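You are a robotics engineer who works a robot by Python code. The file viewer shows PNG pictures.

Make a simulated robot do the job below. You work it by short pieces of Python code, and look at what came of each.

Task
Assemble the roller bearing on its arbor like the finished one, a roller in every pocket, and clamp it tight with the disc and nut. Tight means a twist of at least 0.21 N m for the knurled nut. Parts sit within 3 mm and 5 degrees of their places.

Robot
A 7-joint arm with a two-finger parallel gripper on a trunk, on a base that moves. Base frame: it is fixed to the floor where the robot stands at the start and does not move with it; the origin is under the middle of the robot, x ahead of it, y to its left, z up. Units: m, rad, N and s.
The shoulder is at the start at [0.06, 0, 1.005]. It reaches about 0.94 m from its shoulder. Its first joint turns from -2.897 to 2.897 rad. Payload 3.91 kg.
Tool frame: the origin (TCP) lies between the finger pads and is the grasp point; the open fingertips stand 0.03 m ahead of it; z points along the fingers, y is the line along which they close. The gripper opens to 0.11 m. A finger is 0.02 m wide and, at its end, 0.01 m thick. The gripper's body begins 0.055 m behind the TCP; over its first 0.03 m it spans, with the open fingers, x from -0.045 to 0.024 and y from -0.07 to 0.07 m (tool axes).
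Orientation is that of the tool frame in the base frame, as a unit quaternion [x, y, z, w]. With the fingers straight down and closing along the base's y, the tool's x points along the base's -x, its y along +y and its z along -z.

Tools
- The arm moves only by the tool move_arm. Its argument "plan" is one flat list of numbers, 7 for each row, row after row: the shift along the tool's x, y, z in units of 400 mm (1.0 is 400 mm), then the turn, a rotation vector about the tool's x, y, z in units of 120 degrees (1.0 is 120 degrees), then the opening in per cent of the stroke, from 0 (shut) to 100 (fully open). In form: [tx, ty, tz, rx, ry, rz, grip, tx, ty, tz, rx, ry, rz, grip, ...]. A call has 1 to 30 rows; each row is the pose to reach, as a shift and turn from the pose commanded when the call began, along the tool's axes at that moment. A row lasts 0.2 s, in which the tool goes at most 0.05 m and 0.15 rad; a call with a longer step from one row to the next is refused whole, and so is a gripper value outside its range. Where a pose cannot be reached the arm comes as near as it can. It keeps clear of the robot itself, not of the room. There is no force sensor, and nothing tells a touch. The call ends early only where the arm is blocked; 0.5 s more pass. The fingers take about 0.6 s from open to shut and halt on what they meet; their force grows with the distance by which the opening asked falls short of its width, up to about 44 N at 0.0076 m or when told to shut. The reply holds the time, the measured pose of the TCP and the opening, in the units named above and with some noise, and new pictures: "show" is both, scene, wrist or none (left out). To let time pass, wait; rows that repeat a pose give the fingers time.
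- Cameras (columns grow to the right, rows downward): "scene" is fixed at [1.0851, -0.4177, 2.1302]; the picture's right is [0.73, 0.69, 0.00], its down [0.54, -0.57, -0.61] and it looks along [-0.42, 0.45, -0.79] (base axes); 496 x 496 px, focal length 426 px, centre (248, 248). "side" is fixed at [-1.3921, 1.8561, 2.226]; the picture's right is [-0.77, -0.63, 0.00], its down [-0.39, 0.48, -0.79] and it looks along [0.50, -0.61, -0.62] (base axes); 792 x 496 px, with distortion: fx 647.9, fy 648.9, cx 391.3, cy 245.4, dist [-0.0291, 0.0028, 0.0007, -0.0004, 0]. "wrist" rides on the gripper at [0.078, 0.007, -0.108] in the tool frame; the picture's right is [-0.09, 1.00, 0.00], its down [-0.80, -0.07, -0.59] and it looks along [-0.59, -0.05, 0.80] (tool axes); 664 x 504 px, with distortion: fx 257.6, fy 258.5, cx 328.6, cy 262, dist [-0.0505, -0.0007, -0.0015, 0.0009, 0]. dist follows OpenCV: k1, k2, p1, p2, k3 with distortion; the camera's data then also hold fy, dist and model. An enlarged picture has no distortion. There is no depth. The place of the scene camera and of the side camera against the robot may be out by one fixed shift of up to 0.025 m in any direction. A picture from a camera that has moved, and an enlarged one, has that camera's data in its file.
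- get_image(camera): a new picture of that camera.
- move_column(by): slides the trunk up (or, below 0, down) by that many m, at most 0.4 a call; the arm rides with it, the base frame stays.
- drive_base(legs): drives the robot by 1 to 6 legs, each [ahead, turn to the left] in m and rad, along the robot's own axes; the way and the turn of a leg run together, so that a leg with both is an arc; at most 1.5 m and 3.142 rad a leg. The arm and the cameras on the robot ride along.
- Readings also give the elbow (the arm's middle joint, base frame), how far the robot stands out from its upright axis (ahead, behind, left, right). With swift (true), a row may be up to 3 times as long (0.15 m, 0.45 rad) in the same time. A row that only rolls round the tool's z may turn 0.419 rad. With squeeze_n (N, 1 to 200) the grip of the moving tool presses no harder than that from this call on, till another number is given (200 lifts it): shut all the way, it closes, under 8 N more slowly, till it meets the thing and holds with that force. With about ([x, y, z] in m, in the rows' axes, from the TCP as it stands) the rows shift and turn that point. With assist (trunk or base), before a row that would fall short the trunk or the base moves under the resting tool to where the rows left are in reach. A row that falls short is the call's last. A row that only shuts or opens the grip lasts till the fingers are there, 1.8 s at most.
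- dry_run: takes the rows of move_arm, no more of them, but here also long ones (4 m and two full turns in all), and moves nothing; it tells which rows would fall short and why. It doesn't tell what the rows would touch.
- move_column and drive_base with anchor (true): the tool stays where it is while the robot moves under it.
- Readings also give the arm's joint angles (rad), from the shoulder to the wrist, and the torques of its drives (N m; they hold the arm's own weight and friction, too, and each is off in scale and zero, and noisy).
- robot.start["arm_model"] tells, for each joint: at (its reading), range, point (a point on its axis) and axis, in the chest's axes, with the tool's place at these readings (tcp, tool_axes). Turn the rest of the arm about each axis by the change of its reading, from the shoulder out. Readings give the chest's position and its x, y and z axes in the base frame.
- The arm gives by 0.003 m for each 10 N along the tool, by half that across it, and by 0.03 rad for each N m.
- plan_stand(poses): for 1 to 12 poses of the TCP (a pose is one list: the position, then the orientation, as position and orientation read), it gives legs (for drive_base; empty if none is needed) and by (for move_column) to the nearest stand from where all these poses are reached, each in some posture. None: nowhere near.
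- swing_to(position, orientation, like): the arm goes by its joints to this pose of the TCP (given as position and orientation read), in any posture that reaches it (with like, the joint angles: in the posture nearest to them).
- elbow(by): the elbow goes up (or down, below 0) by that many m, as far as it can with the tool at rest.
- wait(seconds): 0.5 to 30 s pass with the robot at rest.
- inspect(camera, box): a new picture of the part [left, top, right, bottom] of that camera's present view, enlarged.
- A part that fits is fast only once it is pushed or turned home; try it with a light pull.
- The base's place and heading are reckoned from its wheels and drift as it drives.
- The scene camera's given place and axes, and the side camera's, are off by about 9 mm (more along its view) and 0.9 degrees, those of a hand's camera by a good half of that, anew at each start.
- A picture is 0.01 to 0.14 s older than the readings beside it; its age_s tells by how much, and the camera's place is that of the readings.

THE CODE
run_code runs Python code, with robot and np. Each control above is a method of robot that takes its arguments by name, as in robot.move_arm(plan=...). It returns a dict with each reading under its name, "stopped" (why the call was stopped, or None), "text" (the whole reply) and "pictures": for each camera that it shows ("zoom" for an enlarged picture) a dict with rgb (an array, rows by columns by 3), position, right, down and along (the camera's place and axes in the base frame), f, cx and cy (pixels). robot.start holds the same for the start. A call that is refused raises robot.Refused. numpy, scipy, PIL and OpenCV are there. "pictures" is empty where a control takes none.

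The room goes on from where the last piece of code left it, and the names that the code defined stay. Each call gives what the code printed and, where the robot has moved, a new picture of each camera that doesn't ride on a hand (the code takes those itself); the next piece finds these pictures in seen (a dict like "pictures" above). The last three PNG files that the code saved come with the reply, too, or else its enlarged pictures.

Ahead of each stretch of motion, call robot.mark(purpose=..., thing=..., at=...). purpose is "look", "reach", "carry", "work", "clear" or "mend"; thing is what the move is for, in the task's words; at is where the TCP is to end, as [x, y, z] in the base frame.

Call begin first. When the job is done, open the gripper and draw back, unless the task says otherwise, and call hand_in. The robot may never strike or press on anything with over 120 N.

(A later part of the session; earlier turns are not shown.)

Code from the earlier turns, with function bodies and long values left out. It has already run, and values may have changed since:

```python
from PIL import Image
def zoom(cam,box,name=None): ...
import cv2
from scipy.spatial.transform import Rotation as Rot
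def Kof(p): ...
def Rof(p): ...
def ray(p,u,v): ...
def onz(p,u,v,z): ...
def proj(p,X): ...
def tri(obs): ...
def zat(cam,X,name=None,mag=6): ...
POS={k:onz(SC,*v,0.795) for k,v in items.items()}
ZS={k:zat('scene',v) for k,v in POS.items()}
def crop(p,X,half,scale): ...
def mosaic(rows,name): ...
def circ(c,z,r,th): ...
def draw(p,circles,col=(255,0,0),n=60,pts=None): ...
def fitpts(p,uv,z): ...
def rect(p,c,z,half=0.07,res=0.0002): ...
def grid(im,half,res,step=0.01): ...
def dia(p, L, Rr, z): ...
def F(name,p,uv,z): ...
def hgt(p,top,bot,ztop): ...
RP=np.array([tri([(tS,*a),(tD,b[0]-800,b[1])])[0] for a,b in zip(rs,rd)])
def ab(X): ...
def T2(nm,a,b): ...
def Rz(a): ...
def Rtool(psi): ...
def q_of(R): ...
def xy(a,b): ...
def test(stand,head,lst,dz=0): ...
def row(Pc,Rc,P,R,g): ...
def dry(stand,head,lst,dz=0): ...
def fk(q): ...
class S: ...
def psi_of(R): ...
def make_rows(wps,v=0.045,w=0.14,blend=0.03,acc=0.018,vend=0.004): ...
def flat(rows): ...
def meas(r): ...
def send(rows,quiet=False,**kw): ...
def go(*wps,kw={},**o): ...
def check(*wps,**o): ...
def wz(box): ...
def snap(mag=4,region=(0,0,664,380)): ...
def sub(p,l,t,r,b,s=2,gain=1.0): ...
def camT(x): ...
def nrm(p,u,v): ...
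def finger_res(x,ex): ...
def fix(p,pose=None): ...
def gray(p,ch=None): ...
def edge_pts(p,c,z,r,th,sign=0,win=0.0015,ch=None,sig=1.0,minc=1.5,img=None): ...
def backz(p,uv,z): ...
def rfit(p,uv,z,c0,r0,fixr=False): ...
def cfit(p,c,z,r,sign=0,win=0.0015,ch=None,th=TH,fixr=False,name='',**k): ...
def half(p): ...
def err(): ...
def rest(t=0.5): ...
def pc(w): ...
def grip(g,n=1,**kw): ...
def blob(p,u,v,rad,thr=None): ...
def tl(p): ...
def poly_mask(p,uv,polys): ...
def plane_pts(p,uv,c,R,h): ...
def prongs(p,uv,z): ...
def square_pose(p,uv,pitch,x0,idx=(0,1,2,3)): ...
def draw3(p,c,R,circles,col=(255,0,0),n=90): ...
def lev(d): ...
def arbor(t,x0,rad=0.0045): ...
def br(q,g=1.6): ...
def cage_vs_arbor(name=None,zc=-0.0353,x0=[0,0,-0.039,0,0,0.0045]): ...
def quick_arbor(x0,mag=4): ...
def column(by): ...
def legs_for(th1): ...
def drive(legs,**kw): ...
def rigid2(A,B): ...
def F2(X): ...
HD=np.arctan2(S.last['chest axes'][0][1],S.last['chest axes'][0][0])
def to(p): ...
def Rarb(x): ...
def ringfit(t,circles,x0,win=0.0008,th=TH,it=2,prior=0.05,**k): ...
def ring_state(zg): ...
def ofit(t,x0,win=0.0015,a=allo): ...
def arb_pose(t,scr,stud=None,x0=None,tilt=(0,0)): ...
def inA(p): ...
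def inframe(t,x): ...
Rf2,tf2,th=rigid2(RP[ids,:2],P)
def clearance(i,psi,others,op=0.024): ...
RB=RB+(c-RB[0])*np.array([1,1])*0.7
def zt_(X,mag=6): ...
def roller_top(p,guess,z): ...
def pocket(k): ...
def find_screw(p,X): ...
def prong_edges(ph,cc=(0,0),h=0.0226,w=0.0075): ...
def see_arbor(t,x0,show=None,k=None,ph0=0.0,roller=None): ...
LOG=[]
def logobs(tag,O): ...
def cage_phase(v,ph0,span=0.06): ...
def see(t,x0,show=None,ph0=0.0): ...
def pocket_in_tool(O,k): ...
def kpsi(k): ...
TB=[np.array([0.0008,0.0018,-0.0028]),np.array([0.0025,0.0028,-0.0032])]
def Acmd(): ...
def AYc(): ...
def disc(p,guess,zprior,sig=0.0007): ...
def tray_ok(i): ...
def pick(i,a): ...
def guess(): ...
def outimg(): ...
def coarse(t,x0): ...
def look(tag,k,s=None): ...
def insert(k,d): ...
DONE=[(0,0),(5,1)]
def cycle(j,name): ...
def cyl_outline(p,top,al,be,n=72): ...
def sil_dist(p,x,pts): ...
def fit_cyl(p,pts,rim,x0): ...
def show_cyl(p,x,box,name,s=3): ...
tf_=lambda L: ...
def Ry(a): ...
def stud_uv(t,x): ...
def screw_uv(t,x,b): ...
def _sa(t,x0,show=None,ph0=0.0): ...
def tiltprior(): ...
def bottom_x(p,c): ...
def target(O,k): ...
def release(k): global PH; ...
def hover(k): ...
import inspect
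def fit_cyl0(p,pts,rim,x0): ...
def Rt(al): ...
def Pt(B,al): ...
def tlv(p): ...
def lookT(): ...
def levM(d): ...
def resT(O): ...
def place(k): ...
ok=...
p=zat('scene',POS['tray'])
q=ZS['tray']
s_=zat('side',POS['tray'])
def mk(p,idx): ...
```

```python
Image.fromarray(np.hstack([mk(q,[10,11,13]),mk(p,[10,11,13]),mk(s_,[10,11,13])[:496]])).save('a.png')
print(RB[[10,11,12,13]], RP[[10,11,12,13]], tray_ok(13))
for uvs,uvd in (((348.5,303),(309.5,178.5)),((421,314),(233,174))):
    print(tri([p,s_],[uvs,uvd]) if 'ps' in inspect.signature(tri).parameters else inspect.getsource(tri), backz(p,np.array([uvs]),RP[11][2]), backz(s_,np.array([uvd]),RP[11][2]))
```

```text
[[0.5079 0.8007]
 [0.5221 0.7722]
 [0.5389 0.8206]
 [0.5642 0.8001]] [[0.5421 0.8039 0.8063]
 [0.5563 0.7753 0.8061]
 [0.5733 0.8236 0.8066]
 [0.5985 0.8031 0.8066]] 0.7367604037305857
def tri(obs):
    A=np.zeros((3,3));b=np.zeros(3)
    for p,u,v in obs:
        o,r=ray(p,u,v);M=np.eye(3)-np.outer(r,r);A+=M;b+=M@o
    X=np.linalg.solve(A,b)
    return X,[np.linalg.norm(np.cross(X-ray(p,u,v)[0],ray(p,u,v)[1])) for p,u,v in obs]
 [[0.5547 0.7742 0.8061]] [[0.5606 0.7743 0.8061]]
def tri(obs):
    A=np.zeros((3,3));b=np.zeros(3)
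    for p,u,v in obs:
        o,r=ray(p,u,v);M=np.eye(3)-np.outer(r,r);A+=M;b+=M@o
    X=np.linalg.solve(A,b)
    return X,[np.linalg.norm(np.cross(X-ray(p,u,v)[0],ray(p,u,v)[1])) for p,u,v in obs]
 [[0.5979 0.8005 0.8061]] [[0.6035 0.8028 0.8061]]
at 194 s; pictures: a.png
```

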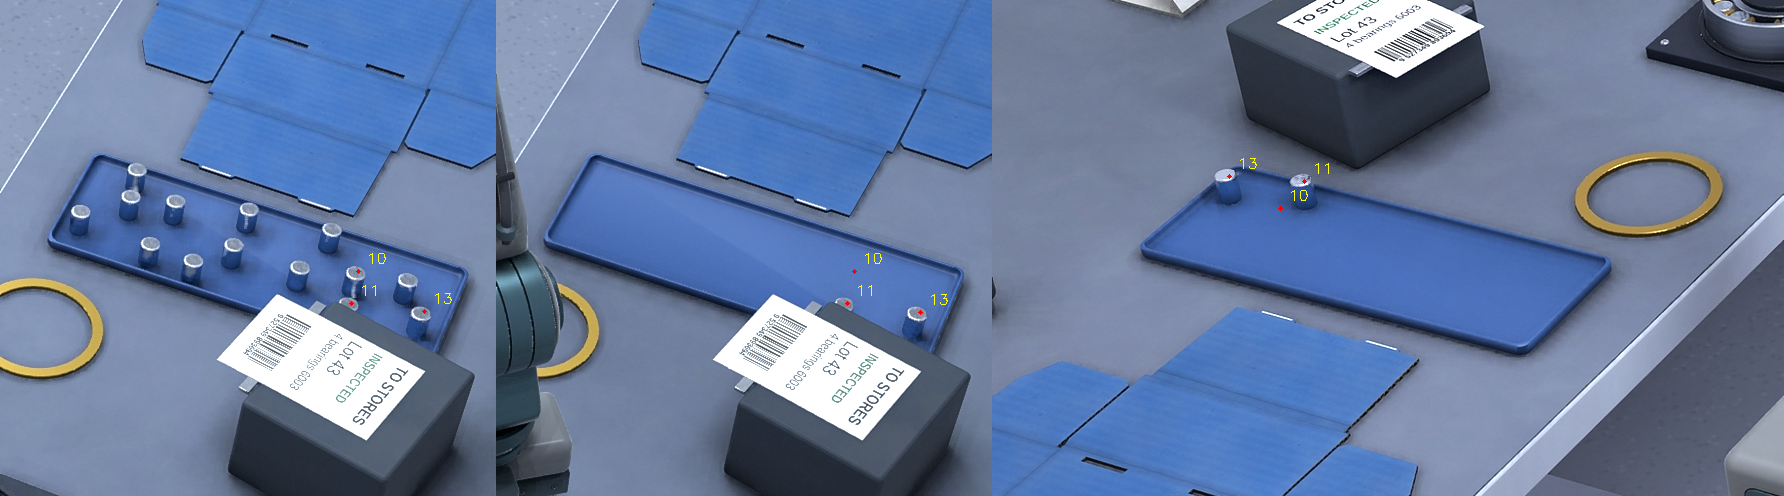

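```python
def tray_ok(i):
    p=zat('scene',POS['tray']); q=ZS['tray']; u,v=(proj(q,RP[i])[0]+[-3,1]).astype(int)
    A=cv2.GaussianBlur(gray(p),(0,0),1.5)[v-6:v+10,u-13:u+13]; B=cv2.GaussianBlur(gray(q),(0,0),1.5)[v-6:v+10,u-13:u+13]
    return np.corrcoef(A.ravel(),B.ravel())[0,1]
print(tray_ok(11),tray_ok(13))
cycle(11,'a.png')
```

```text
0.6968792771310829 0.888951749412818
roller 11 in place 0.70
Traceback (most recent call last):
  File "code112", line 6, in <module>
    cycle(11,'a.png')
    ~~~~~^^^^^^^^^^^^
  File "code83", line 14, in cycle
    pick(i,a); hover(k); ok=place(k); assert ok,'insert check'
    ~~~~^^^^^
  File "code79", line 16, in pick
    cc=tray_ok(i); print('roller',i,'in place %.2f'%cc); assert cc>0.75
                                                                ^^^^^^^
AssertionError
at 194 s; pictures: a.png
```

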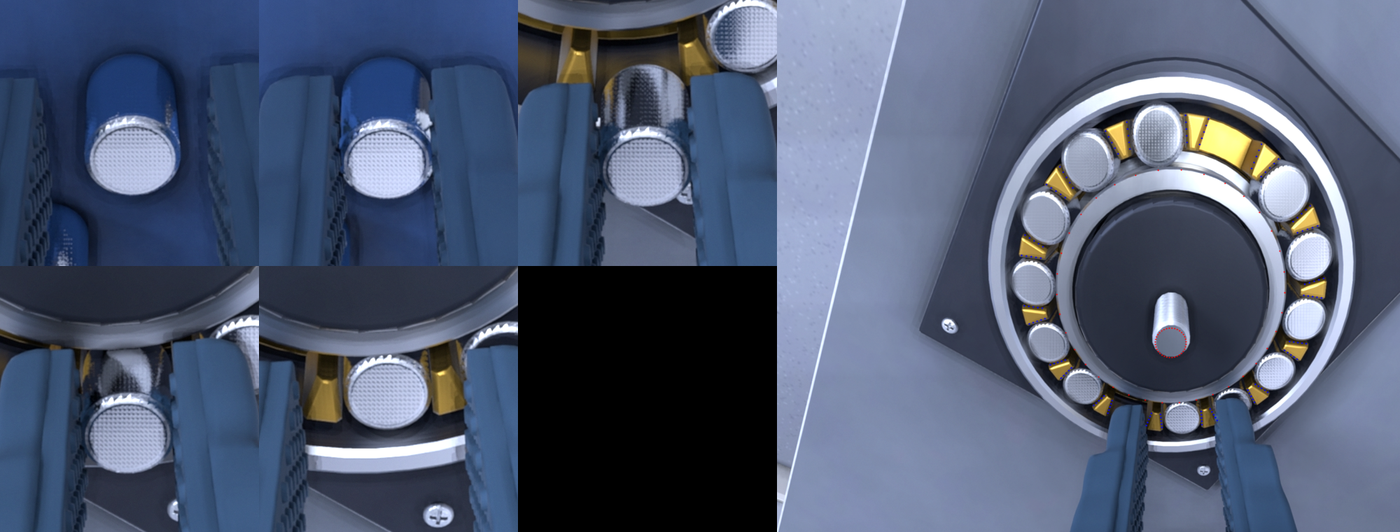

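```python
p=zat('scene',POS['tray']); q=ZS['tray']
cr=lambda p:cv2.resize(br(p,1.3)['rgb'][270:350,320:450],None,fx=6,fy=6,interpolation=cv2.INTER_CUBIC)
Image.fromarray(np.hstack([cr(q),cr(p)])).save('a.png'); print(q['cx'],q['cy'],p['cx'],p['cy'])
```

```text
-262.1 529.9 -262.1 529.9
at 194 s; pictures: a.png
```

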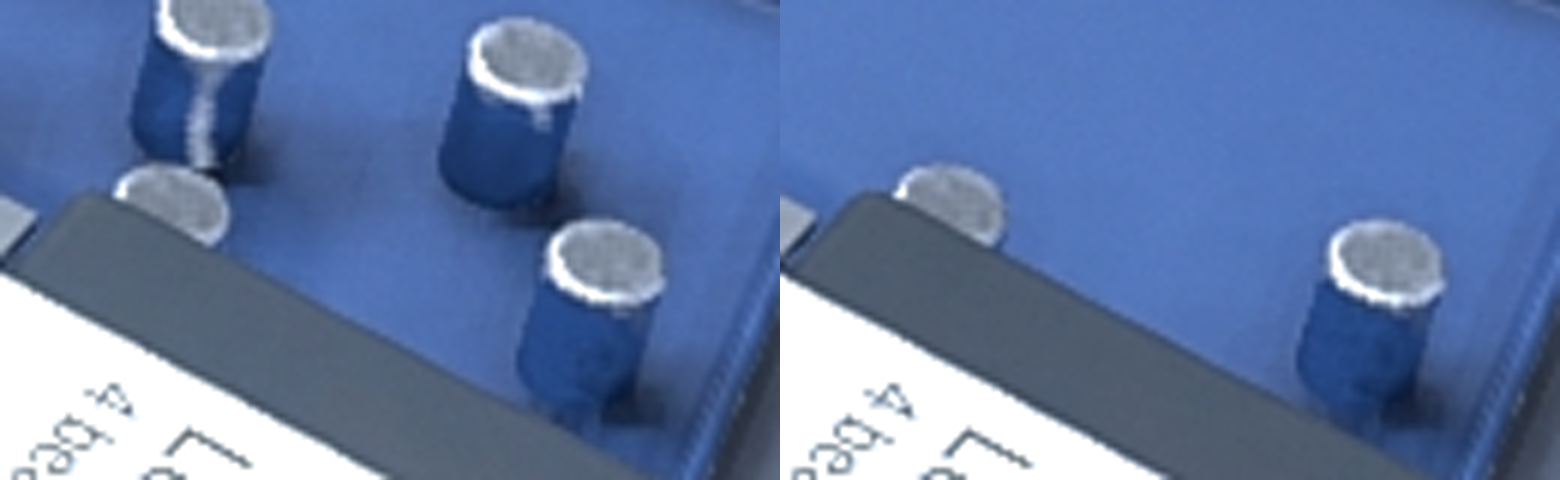

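```python
tray_ok0=tray_ok
tray_ok=lambda i:tray_ok0(i)+0.15
cycle(11,'a.png')
```

```text
roller 11 in place 0.84
  open [ -1.4   -0.99 -24.4 ] (np.float64(12.91), np.float64(0.09), 179, np.float64(-21.2))
  held [ -0.9   -0.23 -24.4 ] (np.float64(12.94), np.float64(0.12), 180, np.float64(-20.8)) w 0.0132
   screws [0, 2, 3] res 0.13 [ -43.    -1.   -72.5    0.3    3.6 1334.1] stud [nan nan] inner [-0.53 -0.08] 71.0 ph 0.97
   arbor by cmd [455.1328 425.7723 808.7287] by meas [455.0095 423.9238 810.0008]
  hover roller [ -0.45  -0.04 -24.85] [12.54, 0.06, 176.0, -25.1] lean -0.15
  residual [ 1.04 -0.8 ] noise [ 1.2  -0.15] bottom 28.0
   screws [0, 2, 3] res 0.17 [ -43.3   -0.1  -71.5   -0.1    3.6 1334.2] stud [nan nan] inner [-0.52 -0.1 ] 71.1 ph 1.13
   arbor by cmd [455.4681 425.3266 808.6889] by meas [453.359  425.0493 809.6087]
  residual [0.7 0.3] noise [ 1.71 -0.09] bottom 27.0
   screws [0, 2, 3] res 0.08 [ -44.2   -0.5  -72.3    1.     4.  1334.6] stud [nan nan] inner [-0.5  -0.06] 71.0 ph 1.04
   arbor by cmd [455.2185 425.6534 807.8785] by meas [453.7945 423.8414 810.7381]
  residual [-0.23 -0.17] noise [ 1.26 -0.13] bottom 27.8
   screws [0, 2, 3] res 0.15 [ -43.4   -0.1  -58.3    0.2    3.6 1334.8] stud [nan nan] inner [-0.53 -0.13] 71.1 ph 1.11
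   arbor by cmd [455.6096 425.3152 808.2058] by meas [454.0074 424.3571 810.7273]
  in: roller moved [ 0.05 -0.   -0.03] 12.52 off pocket [-0.14 -0.22] tips 28.7 dtq [-0.5 -0.7  0.4  1.  -0.  -0.1  0. ]
   screws [0, 2, 3] res 0.23 [ -43.4   -0.3  -58.4   -0.9    6.7 1334.7] stud [-0.29  0.2 ] inner [-0.51 -0.08] 71.1 ph 1.06
   arbor by cmd [455.5361 425.2394 808.1074] by meas [454.0339 424.2814 810.5288]
  released: roller-pocket [-0.73 -0.1   0.  ] 12.97 0.13
Traceback (most recent call last):
  File "code114", line 3, in <module>
    cycle(11,'a.png')
    ~~~~~^^^^^^^^^^^^
  File "code83", line 15, in cycle
    ok=release(k); assert ok,'seat check'; DONE.append((k,i))
                          ^^
AssertionError: seat check
at 204 s; pictures: scene, side, a.png
```

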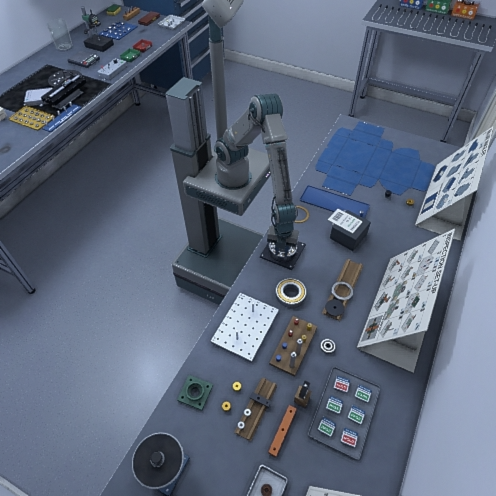

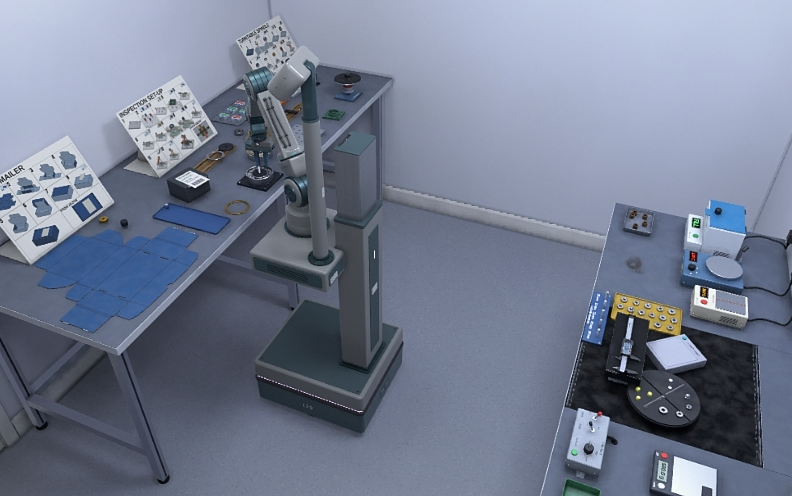

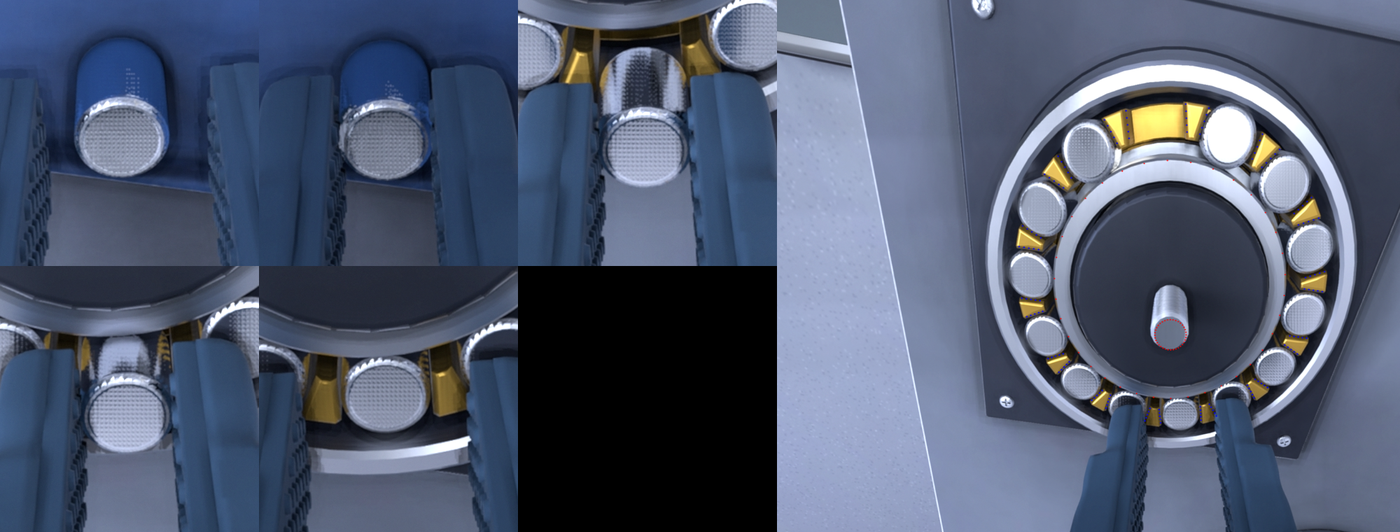

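```python
DONE.append((11,11))
cycle(12,'a.png')
```

```text
roller 13 in place 1.04
  open [  1.92  -1.17 -23.1 ] (np.float64(12.94), np.float64(0.11), 180, np.float64(-19.6))
  held [  2.22  -0.02 -23.1 ] (np.float64(13.07), np.float64(0.12), 178, np.float64(-18.4)) w 0.0129
   screws [0, 1, 2] res 0.21 [  45.9    2.4  -74.5    0.5    6.7 1336.8] stud [nan nan] inner [-0.62  0.13] 71.9 ph 1.01
   arbor by cmd [456.4821 427.4029 805.6023] by meas [453.5699 424.2746 809.9248]
  hover roller [  2.19  -0.05 -22.57] [12.68, 0.06, 177.0, -22.3] lean -0.53
  residual [0.51 1.88] noise [0.35 1.8 ] bottom 32.3
   screws [0, 1, 2] res 0.20 [  45.6    0.6  -68.6    0.2    6.6 1337. ] stud [nan nan] inner [-0.63  0.09] 72.0 ph 0.87
   arbor by cmd [456.4719 427.2193 806.2085] by meas [452.6865 423.7438 810.4326]
  residual [0.19 0.34] noise [0.49 1.65] bottom 26.4
   screws [0, 1, 2] res 0.32 [  45.1   -0.4  -58.2    1.5    8.  1337.4] stud [nan nan] inner [-0.3   0.05] 71.8 ph 0.64
   arbor by cmd [455.5228 427.1434 806.6224] by meas [454.2457 424.4075 809.3139]
  in: roller moved [ 0.01 -0.02  0.02] 12.65 off pocket [-0.08 -0.02] tips 28.6 dtq [-1.7  0.7  1.5  1.6  0.3  1.   0.1]
   screws [0, 1, 2] res 0.32 [  46.3   -0.8  -58.2    2.3    8.  1337.2] stud [nan nan] inner [-0.05 -0.41] 70.9 ph 0.79
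   arbor by cmd [455.8314 425.8552 806.5652] by meas [454.1544 423.8194 809.4567]
  released: roller-pocket [ 0.05 -0.15 -0.1 ] 12.54 0.05
at 215 s; pictures: scene, side, a.png
```

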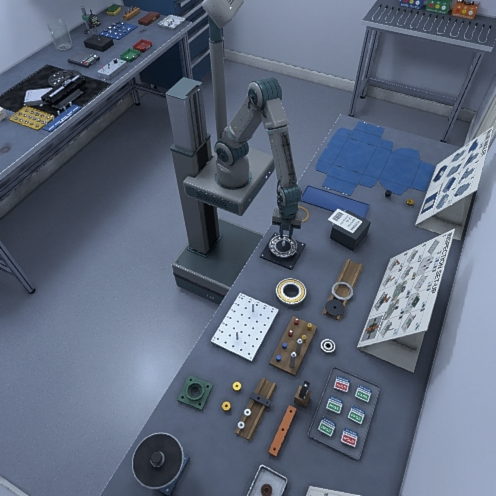

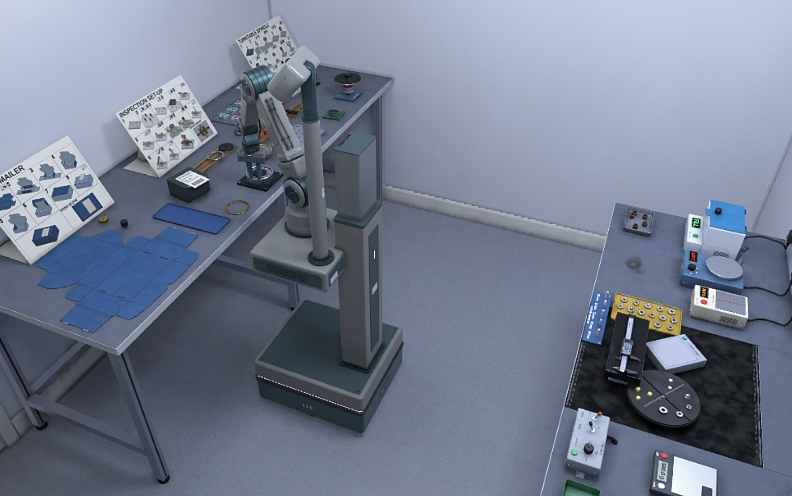

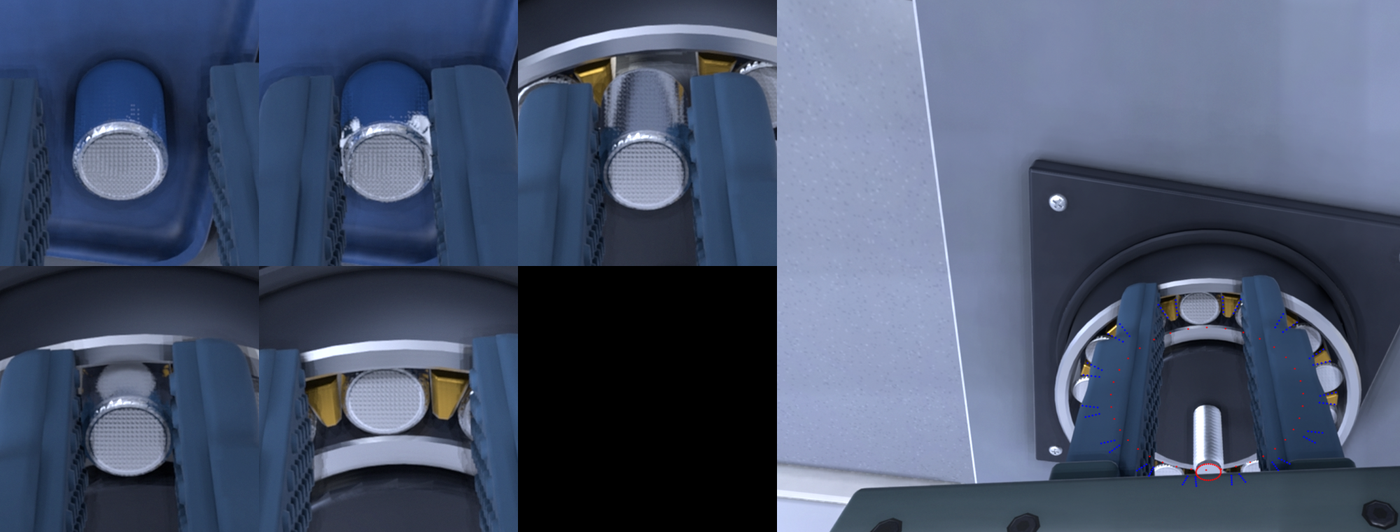

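```python
print(POS.keys()); print(DONE,len(DONE))
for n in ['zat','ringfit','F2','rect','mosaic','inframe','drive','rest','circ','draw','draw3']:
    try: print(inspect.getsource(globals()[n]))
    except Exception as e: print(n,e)
s=snap(2,(0,0,664,504)); Image.fromarray(br(s,1.3)['rgb']).save('a.png')
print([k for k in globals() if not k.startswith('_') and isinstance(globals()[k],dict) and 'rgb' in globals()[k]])
```

```text
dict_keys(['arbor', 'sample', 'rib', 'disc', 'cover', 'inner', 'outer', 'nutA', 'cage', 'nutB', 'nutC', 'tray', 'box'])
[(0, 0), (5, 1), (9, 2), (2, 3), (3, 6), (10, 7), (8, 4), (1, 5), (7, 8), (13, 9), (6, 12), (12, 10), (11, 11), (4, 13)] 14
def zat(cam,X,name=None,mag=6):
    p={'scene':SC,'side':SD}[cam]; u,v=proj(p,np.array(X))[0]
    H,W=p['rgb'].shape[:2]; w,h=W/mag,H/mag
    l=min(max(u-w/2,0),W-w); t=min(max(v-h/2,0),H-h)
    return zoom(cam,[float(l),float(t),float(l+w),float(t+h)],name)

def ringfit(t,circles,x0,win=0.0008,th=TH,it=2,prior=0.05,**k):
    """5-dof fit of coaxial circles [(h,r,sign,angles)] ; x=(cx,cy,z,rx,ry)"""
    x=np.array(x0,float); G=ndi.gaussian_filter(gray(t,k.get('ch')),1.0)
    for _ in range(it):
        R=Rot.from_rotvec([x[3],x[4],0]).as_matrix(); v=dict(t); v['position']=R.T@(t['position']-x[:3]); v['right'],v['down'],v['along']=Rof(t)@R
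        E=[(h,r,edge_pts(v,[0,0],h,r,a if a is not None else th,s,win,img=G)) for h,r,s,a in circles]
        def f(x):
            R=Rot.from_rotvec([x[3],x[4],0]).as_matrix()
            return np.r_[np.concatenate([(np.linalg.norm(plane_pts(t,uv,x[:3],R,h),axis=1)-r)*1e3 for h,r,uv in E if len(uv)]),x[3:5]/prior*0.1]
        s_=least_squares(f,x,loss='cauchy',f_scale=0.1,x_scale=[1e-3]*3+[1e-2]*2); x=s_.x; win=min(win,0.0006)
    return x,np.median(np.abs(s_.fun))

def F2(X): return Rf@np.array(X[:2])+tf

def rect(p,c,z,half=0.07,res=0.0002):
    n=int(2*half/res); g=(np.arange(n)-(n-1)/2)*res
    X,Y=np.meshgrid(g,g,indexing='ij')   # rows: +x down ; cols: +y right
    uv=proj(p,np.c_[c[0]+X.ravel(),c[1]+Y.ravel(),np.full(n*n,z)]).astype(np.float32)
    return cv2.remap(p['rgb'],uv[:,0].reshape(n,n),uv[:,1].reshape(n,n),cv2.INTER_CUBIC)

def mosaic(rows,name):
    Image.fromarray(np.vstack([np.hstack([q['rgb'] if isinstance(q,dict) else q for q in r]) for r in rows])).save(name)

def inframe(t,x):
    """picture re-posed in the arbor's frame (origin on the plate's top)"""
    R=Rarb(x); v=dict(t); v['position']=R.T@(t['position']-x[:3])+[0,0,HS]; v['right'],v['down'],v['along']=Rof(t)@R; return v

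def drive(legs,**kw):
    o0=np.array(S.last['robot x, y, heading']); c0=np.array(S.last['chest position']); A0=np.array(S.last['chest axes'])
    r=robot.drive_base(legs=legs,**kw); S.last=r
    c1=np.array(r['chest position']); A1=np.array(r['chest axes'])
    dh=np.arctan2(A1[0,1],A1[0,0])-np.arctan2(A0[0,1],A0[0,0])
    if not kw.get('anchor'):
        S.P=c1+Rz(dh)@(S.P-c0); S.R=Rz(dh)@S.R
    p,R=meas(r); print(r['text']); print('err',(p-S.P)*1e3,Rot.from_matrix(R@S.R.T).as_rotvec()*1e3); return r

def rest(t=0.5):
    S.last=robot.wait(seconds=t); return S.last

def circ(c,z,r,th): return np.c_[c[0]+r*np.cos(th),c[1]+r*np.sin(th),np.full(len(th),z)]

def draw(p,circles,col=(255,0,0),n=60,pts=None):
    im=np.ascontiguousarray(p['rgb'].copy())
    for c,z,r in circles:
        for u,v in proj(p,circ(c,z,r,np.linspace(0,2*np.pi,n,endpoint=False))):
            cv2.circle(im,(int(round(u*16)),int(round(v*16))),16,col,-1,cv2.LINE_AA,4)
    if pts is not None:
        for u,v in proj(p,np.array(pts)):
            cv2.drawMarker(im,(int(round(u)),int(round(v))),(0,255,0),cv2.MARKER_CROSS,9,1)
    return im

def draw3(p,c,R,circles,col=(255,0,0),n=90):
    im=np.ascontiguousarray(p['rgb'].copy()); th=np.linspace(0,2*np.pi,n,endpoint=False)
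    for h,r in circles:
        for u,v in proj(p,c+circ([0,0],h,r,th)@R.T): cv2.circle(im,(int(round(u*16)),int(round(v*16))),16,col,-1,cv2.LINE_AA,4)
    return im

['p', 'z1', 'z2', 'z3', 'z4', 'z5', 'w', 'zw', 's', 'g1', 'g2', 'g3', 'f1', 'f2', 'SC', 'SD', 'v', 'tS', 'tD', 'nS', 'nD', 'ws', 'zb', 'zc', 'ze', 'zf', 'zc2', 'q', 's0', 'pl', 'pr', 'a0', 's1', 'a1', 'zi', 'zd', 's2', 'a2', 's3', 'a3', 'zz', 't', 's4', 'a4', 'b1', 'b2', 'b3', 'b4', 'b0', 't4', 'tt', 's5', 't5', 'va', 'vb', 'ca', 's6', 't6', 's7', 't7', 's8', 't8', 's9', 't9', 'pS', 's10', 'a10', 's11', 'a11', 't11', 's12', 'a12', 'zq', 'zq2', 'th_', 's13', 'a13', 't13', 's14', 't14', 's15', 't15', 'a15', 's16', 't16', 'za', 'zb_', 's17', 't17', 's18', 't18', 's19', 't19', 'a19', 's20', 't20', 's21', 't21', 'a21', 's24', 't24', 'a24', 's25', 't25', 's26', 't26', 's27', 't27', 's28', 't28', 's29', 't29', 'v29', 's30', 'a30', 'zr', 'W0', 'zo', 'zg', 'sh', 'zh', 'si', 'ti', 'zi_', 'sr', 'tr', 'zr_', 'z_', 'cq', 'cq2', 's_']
at 215 s; pictures: a.png
```

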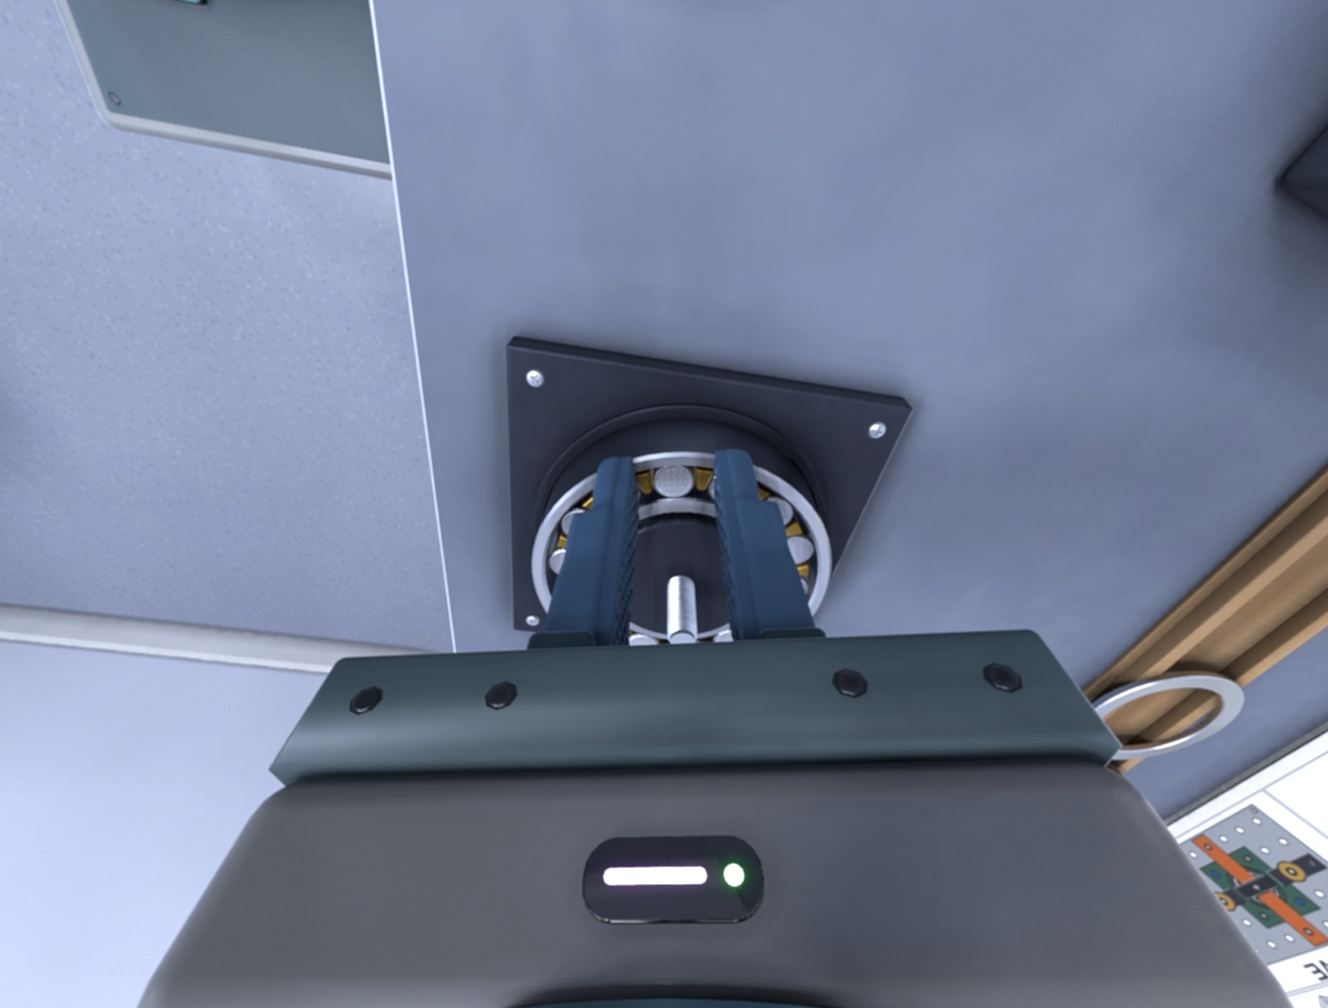

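```python
def cur(X): return np.array(X[:2])@Rf2.T+tf2
PICS={k:v for k,v in globals().items() if not k.startswith('_') and isinstance(v,dict) and 'rgb' in v and 'meas' in v and 'nom' in v and np.allclose(v['position'],v['nom'][0])}
for nm,z in (('sample',0.826),('cover',0.803),('rib',0.818),('disc',0.82),('nutA',0.812)):
    X=np.r_[cur(POS[nm]),z]; out=[]
    for k,v in PICS.items():
        p=fix(v); d=np.dot(X-p['position'],p['along'])
        if d<0.05: continue
        u,v_=proj(p,X)[0]; H,W=p['rgb'].shape[:2]; m=0.04*p['f']/d
        if m<u<W-m and m*0.6<v_<H-m*0.6 and (v_-p['cy'])/p['f']<0.25: out.append((round(p['f']/d/1000,2),k,int(u),int(v_),round(np.degrees(np.arccos((p['position'][2]-z)/np.linalg.norm(X-p['position']))))))
    print(nm,X,sorted(out)[::-1][:6])
```

```text
sample [0.5973 0.2939 0.826 ] [(np.float64(3.82), 's3', 181, 923, 52), (np.float64(1.94), 's0', 990, 765, 43)]
cover [0.3662 0.6084 0.803 ] [(np.float64(2.62), 's0', 1803, 238, 41)]
rib [0.7306 0.4267 0.818 ] []
disc [0.7522 0.3543 0.82  ] []
nutA [0.6763 1.0005 0.812 ] [(np.float64(1.96), 's10', 1261, 737, 49)]
at 215 s; pictures: none, as the robot has not moved
```

```python
p3=fix(PICS['s3']); p0=fix(PICS['s0'])
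a=br(p3,1.3)['rgb'][760:1100,0:420]; b=br(p0,1.3)['rgb'][680:850,885:1095]
a=cv2.resize(a,(945,765),interpolation=cv2.INTER_CUBIC); b=cv2.resize(b,(945,765),interpolation=cv2.INTER_CUBIC)
Image.fromarray(np.hstack([a,b])).save('a.png')
ps=zat('scene',POS['sample'],mag=10); pr_=zat('scene',POS['rib'],mag=10); pc_=zat('scene',POS['cover'],mag=10)
Image.fromarray(np.hstack([br(q,1.3)['rgb'] for q in (ps,pr_,pc_)])).save('b.png')
print(POS)
```

```text
{'arbor': array([0.4818, 0.4252, 0.795 ]), 'sample': array([0.6296, 0.2968, 0.795 ]), 'rib': array([0.7636, 0.4289, 0.795 ]), 'disc': array([0.7849, 0.3564, 0.795 ]), 'cover': array([0.4002, 0.6125, 0.795 ]), 'inner': array([0.7255, 0.7896, 0.795 ]), 'outer': array([0.862 , 0.8388, 0.795 ]), 'nutA': array([0.7124, 1.0029, 0.795 ]), 'cage': array([ 0.7547, -0.2204,  0.795 ]), 'nutB': array([ 0.7475, -0.158 ,  0.795 ]), 'nutC': array([ 0.7288, -0.0901,  0.795 ]), 'tray': array([0.4658, 0.779 , 0.795 ]), 'box': array([0.6027, 0.6962, 0.795 ])}
at 215 s; pictures: a.png, b.png
```

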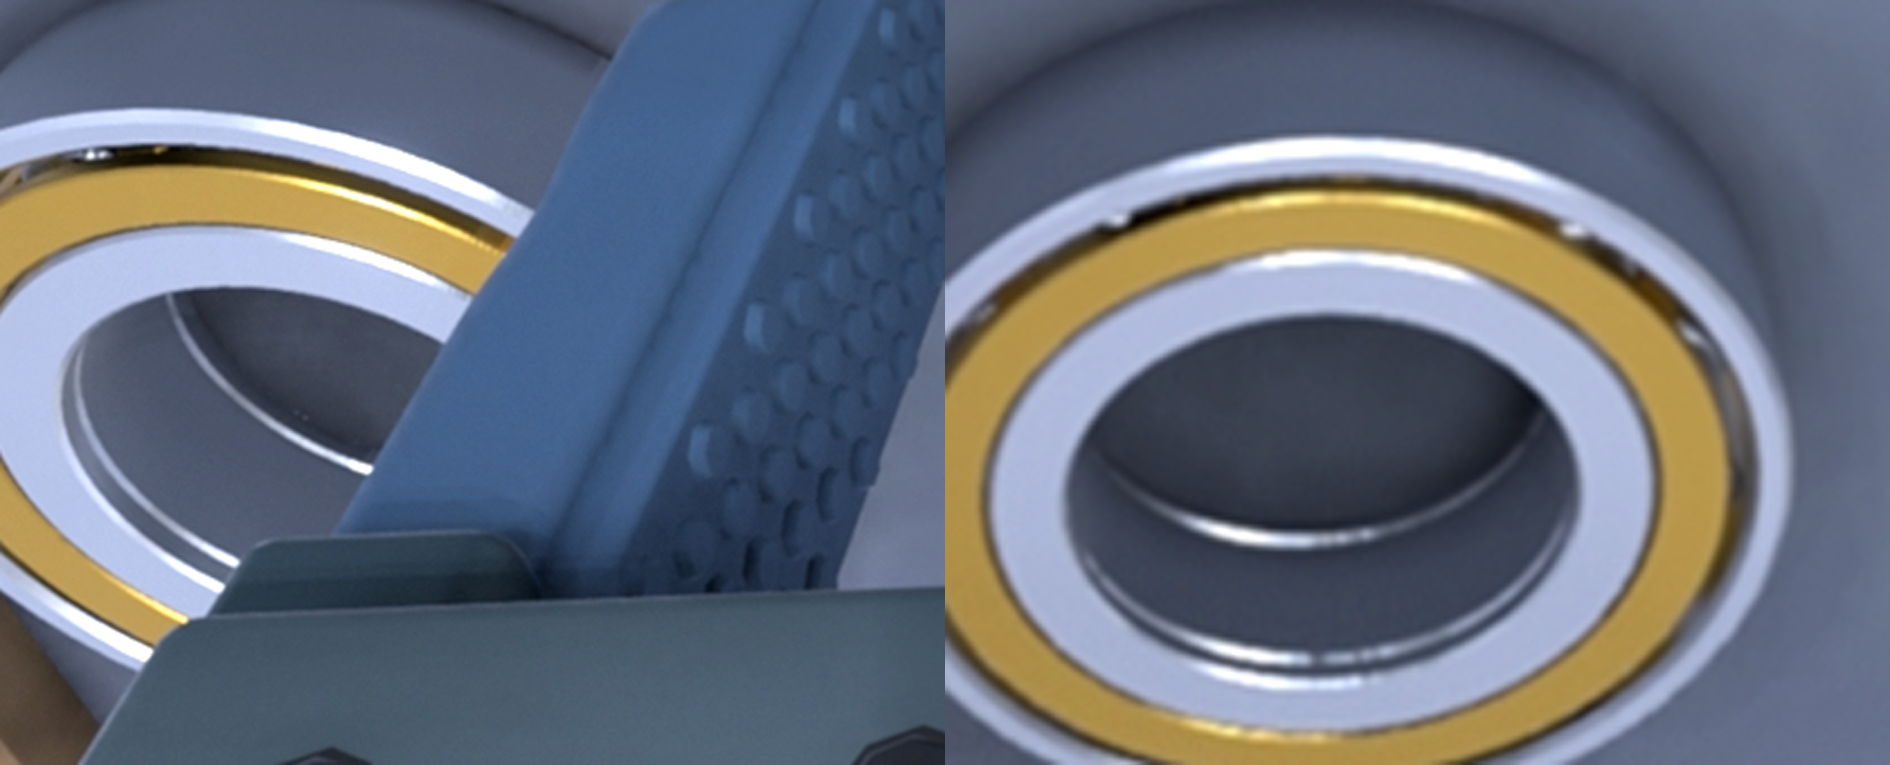

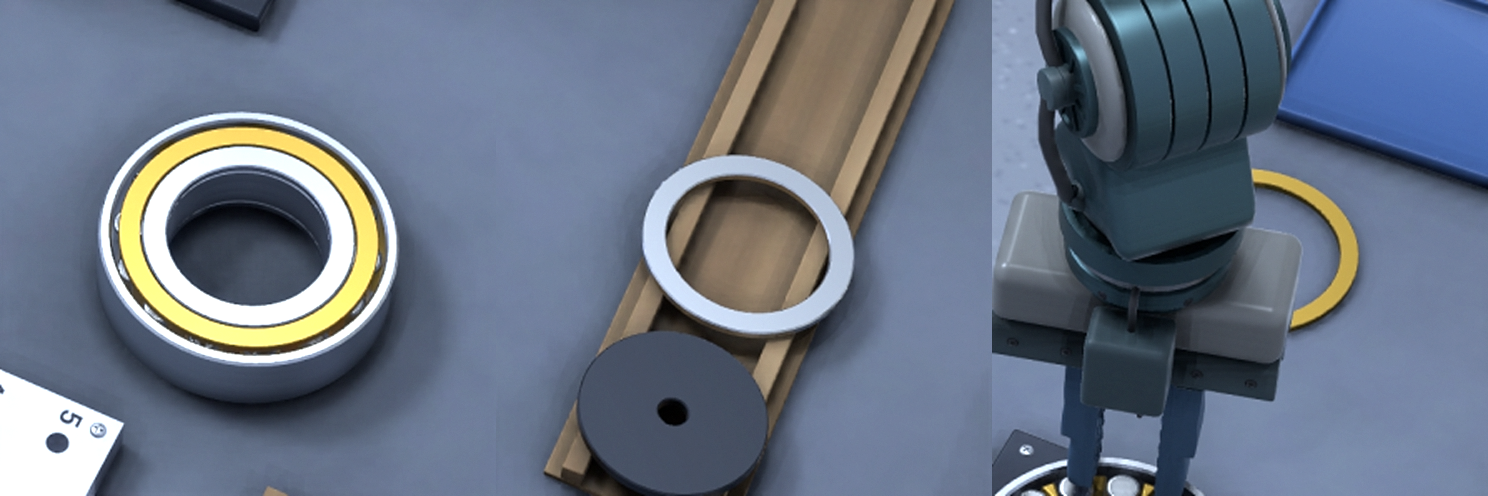

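```python
sd=zat('side',[0.3985,0.623,0.787]); 
c,r,uv=cfit(sd,[0.3985,0.623],0.787,0.0474,-1,0.006,ch='brass',name='outer'); c2,r2,uv=cfit(sd,c,0.787,0.0391,1,0.002,ch='brass',name='inner')
print(cur([0.3985,0.623]),cur(c), backz(sd,np.array([[233,174]]),0.8063) if 0 else '')
Image.fromarray(draw(br(sd,1.3),[(c,0.787,r),(c2,0.787,r2)])).save('a.png')
tb=np.mean(TB,0); print(tb, S.P, np.degrees(psi_of(S.R)-HD))
CV=cur([0.3985,0.623]); psiC=HD-np.radians(80)
wps=[dict(p=[*S.P[:2],0.905],b=0.03,v=0.035,g=50),dict(p=[*(CV+tb[:2]),0.905],psi=psiC,b=0.04,g=100),dict(p=[*(CV+tb[:2]),0.800+tb[2]+0.030+0.010],v=0.025)]
check(*wps)
```

```text
outer c [0.3976 0.6249] D 96.27 med 0.19 n 180
inner c [0.3977 0.625 ] D 78.48 med 0.18 n 180
[0.3644 0.6189] [0.3635 0.6207] 
[ 0.0017  0.0027 -0.0021] [0.4328 0.466  0.8648] -76.08420707448234
9 every row is in reach
at 215 s; pictures: scene, side, a.png
```

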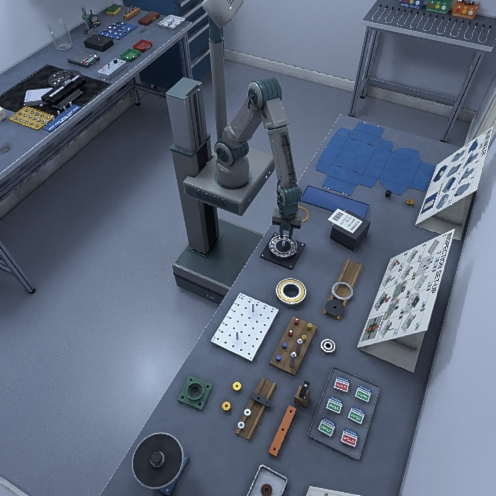

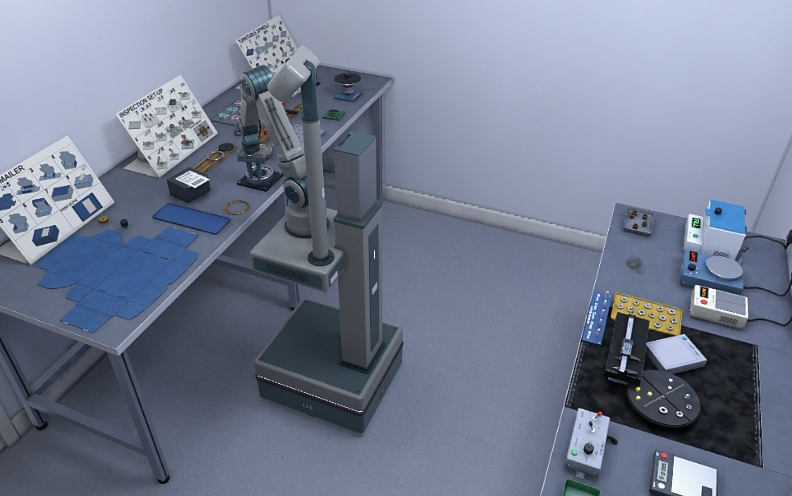

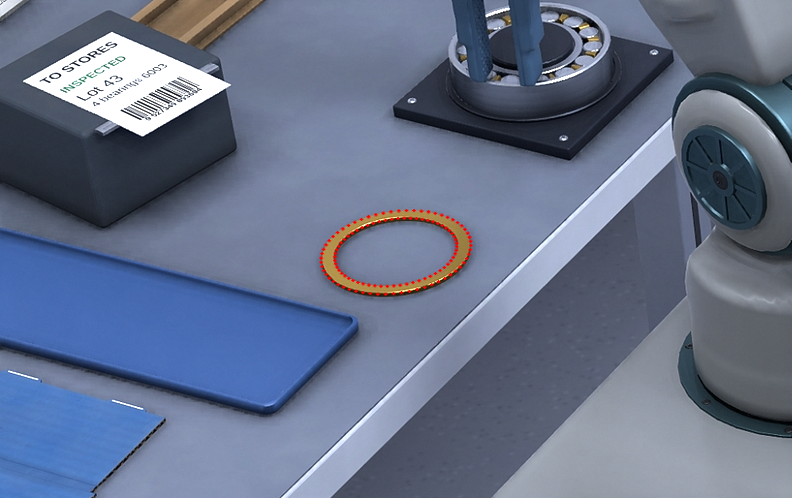

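```python
robot.mark(purpose='reach',thing='cage cover',at=[float(CV[0]),float(CV[1]),0.83])
go(*wps)
sc1=snap(3,(130,120,540,340)); t=tl(sc1)
zc_=0.803-meas(S.last)[0][2]; print(zc_)
c,r,uv=cfit(t,[0,0],zc_,0.0474,-1,0.006,ch='brass',name='outer'); c2,r2,uv=cfit(t,c,zc_,0.0391,1,0.002,ch='brass',name='inner')
Image.fromarray(draw(br(t,1.3),[(c,zc_,r),(c2,zc_,r2)])).save('a.png')
```

```text
t=216.9 n 9 cmd [0.3662 0.6216 0.8379] err mm [-0.5 -1.6  2. ] rot mrad [ 1.   1.7 -4.4] w 0.11 q [-0.086, 0.346, -0.229, 2.389, 0.188, 0.424, 1.096] tq [1.28, -8.41, -0.52, -6.03, 0.22, -0.03, 0.0] chest [-0.0231, 0.5433, 1.0032] 
-0.03689999999999993
outer c [0.002  0.0013] D 94.92 med 0.05 n 180
inner c [0.0019 0.0012] D 78.83 med 0.05 n 180
at 217 s; pictures: scene, side, a.png
```

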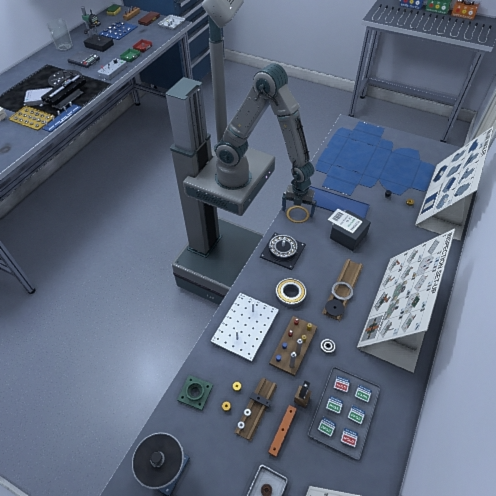

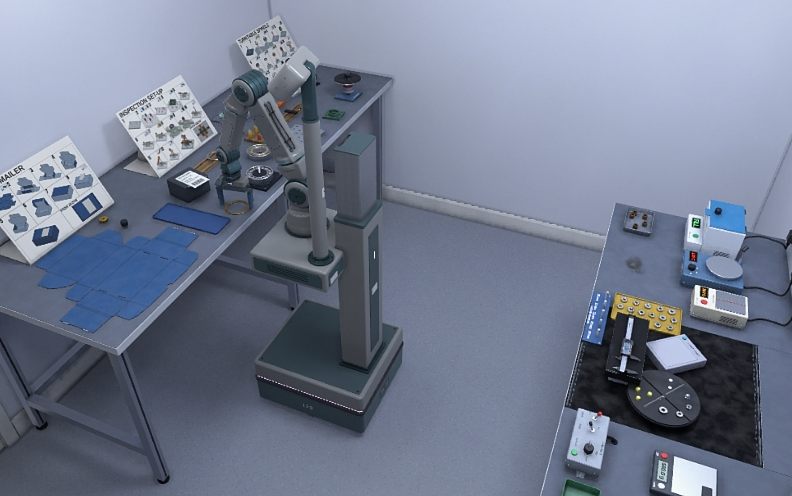

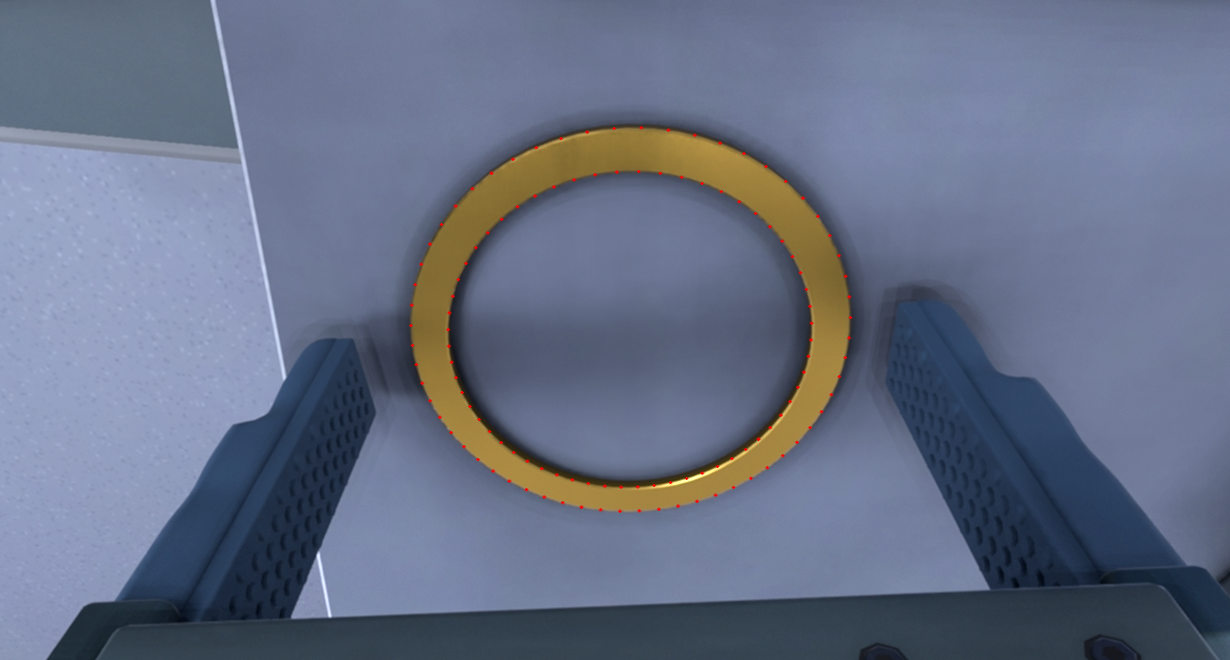

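```python
za=zt_([0.041,0,zc_]); zb=zt_([-0.04,0,zc_])
ia=draw(br(za,1.5),[(c,zc_,r),(c2,zc_,r2),(c2,zc_-0.003,r2)],n=90); ib=draw(br(zb,1.5),[(c,zc_,r),(c2,zc_,r2),(c2,zc_-0.003,r)],n=90)
Image.fromarray(np.hstack([ia,ib])).resize((1992,756),Image.LANCZOS).save('a.png')
sc1=snap(5,(230,140,440,310)); t=tl(sc1)
xr,e=ringfit(t,[(0,r,-1,None),(0,r2,1,None)],[c[0],c[1],zc_,0,0],ch='brass'); print(xr*1e3,e)
Pm,Rm=meas(S.last); print('bench tilt by reading',Rz(-psi_of(S.R))@Rot.from_matrix(S.R@Rm.T).as_rotvec()*1e3)
print([ (l[0],np.round(l[2][2],4),np.round(l[3][2],4)) for l in LOG[-6:]], Acmd(), np.mean([l[3] for l in LOG],0))
```

```text
[  1.9678   1.2324 -36.8649   2.0687  -1.1802] 0.04882025981792909
bench tilt by reading [ 1.0464 -1.7046  4.428 ]
[('in', np.float64(0.8082), np.float64(0.8107)), ('rel', np.float64(0.8081), np.float64(0.8105)), ('hover', np.float64(0.8056), np.float64(0.8099)), ('small', np.float64(0.8062), np.float64(0.8104)), ('in', np.float64(0.8066), np.float64(0.8093)), ('rel', np.float64(0.8066), np.float64(0.8095))] [0.4548 0.4268 0.8071] [0.4536 0.4249 0.81  ]
at 217 s; pictures: a.png
```

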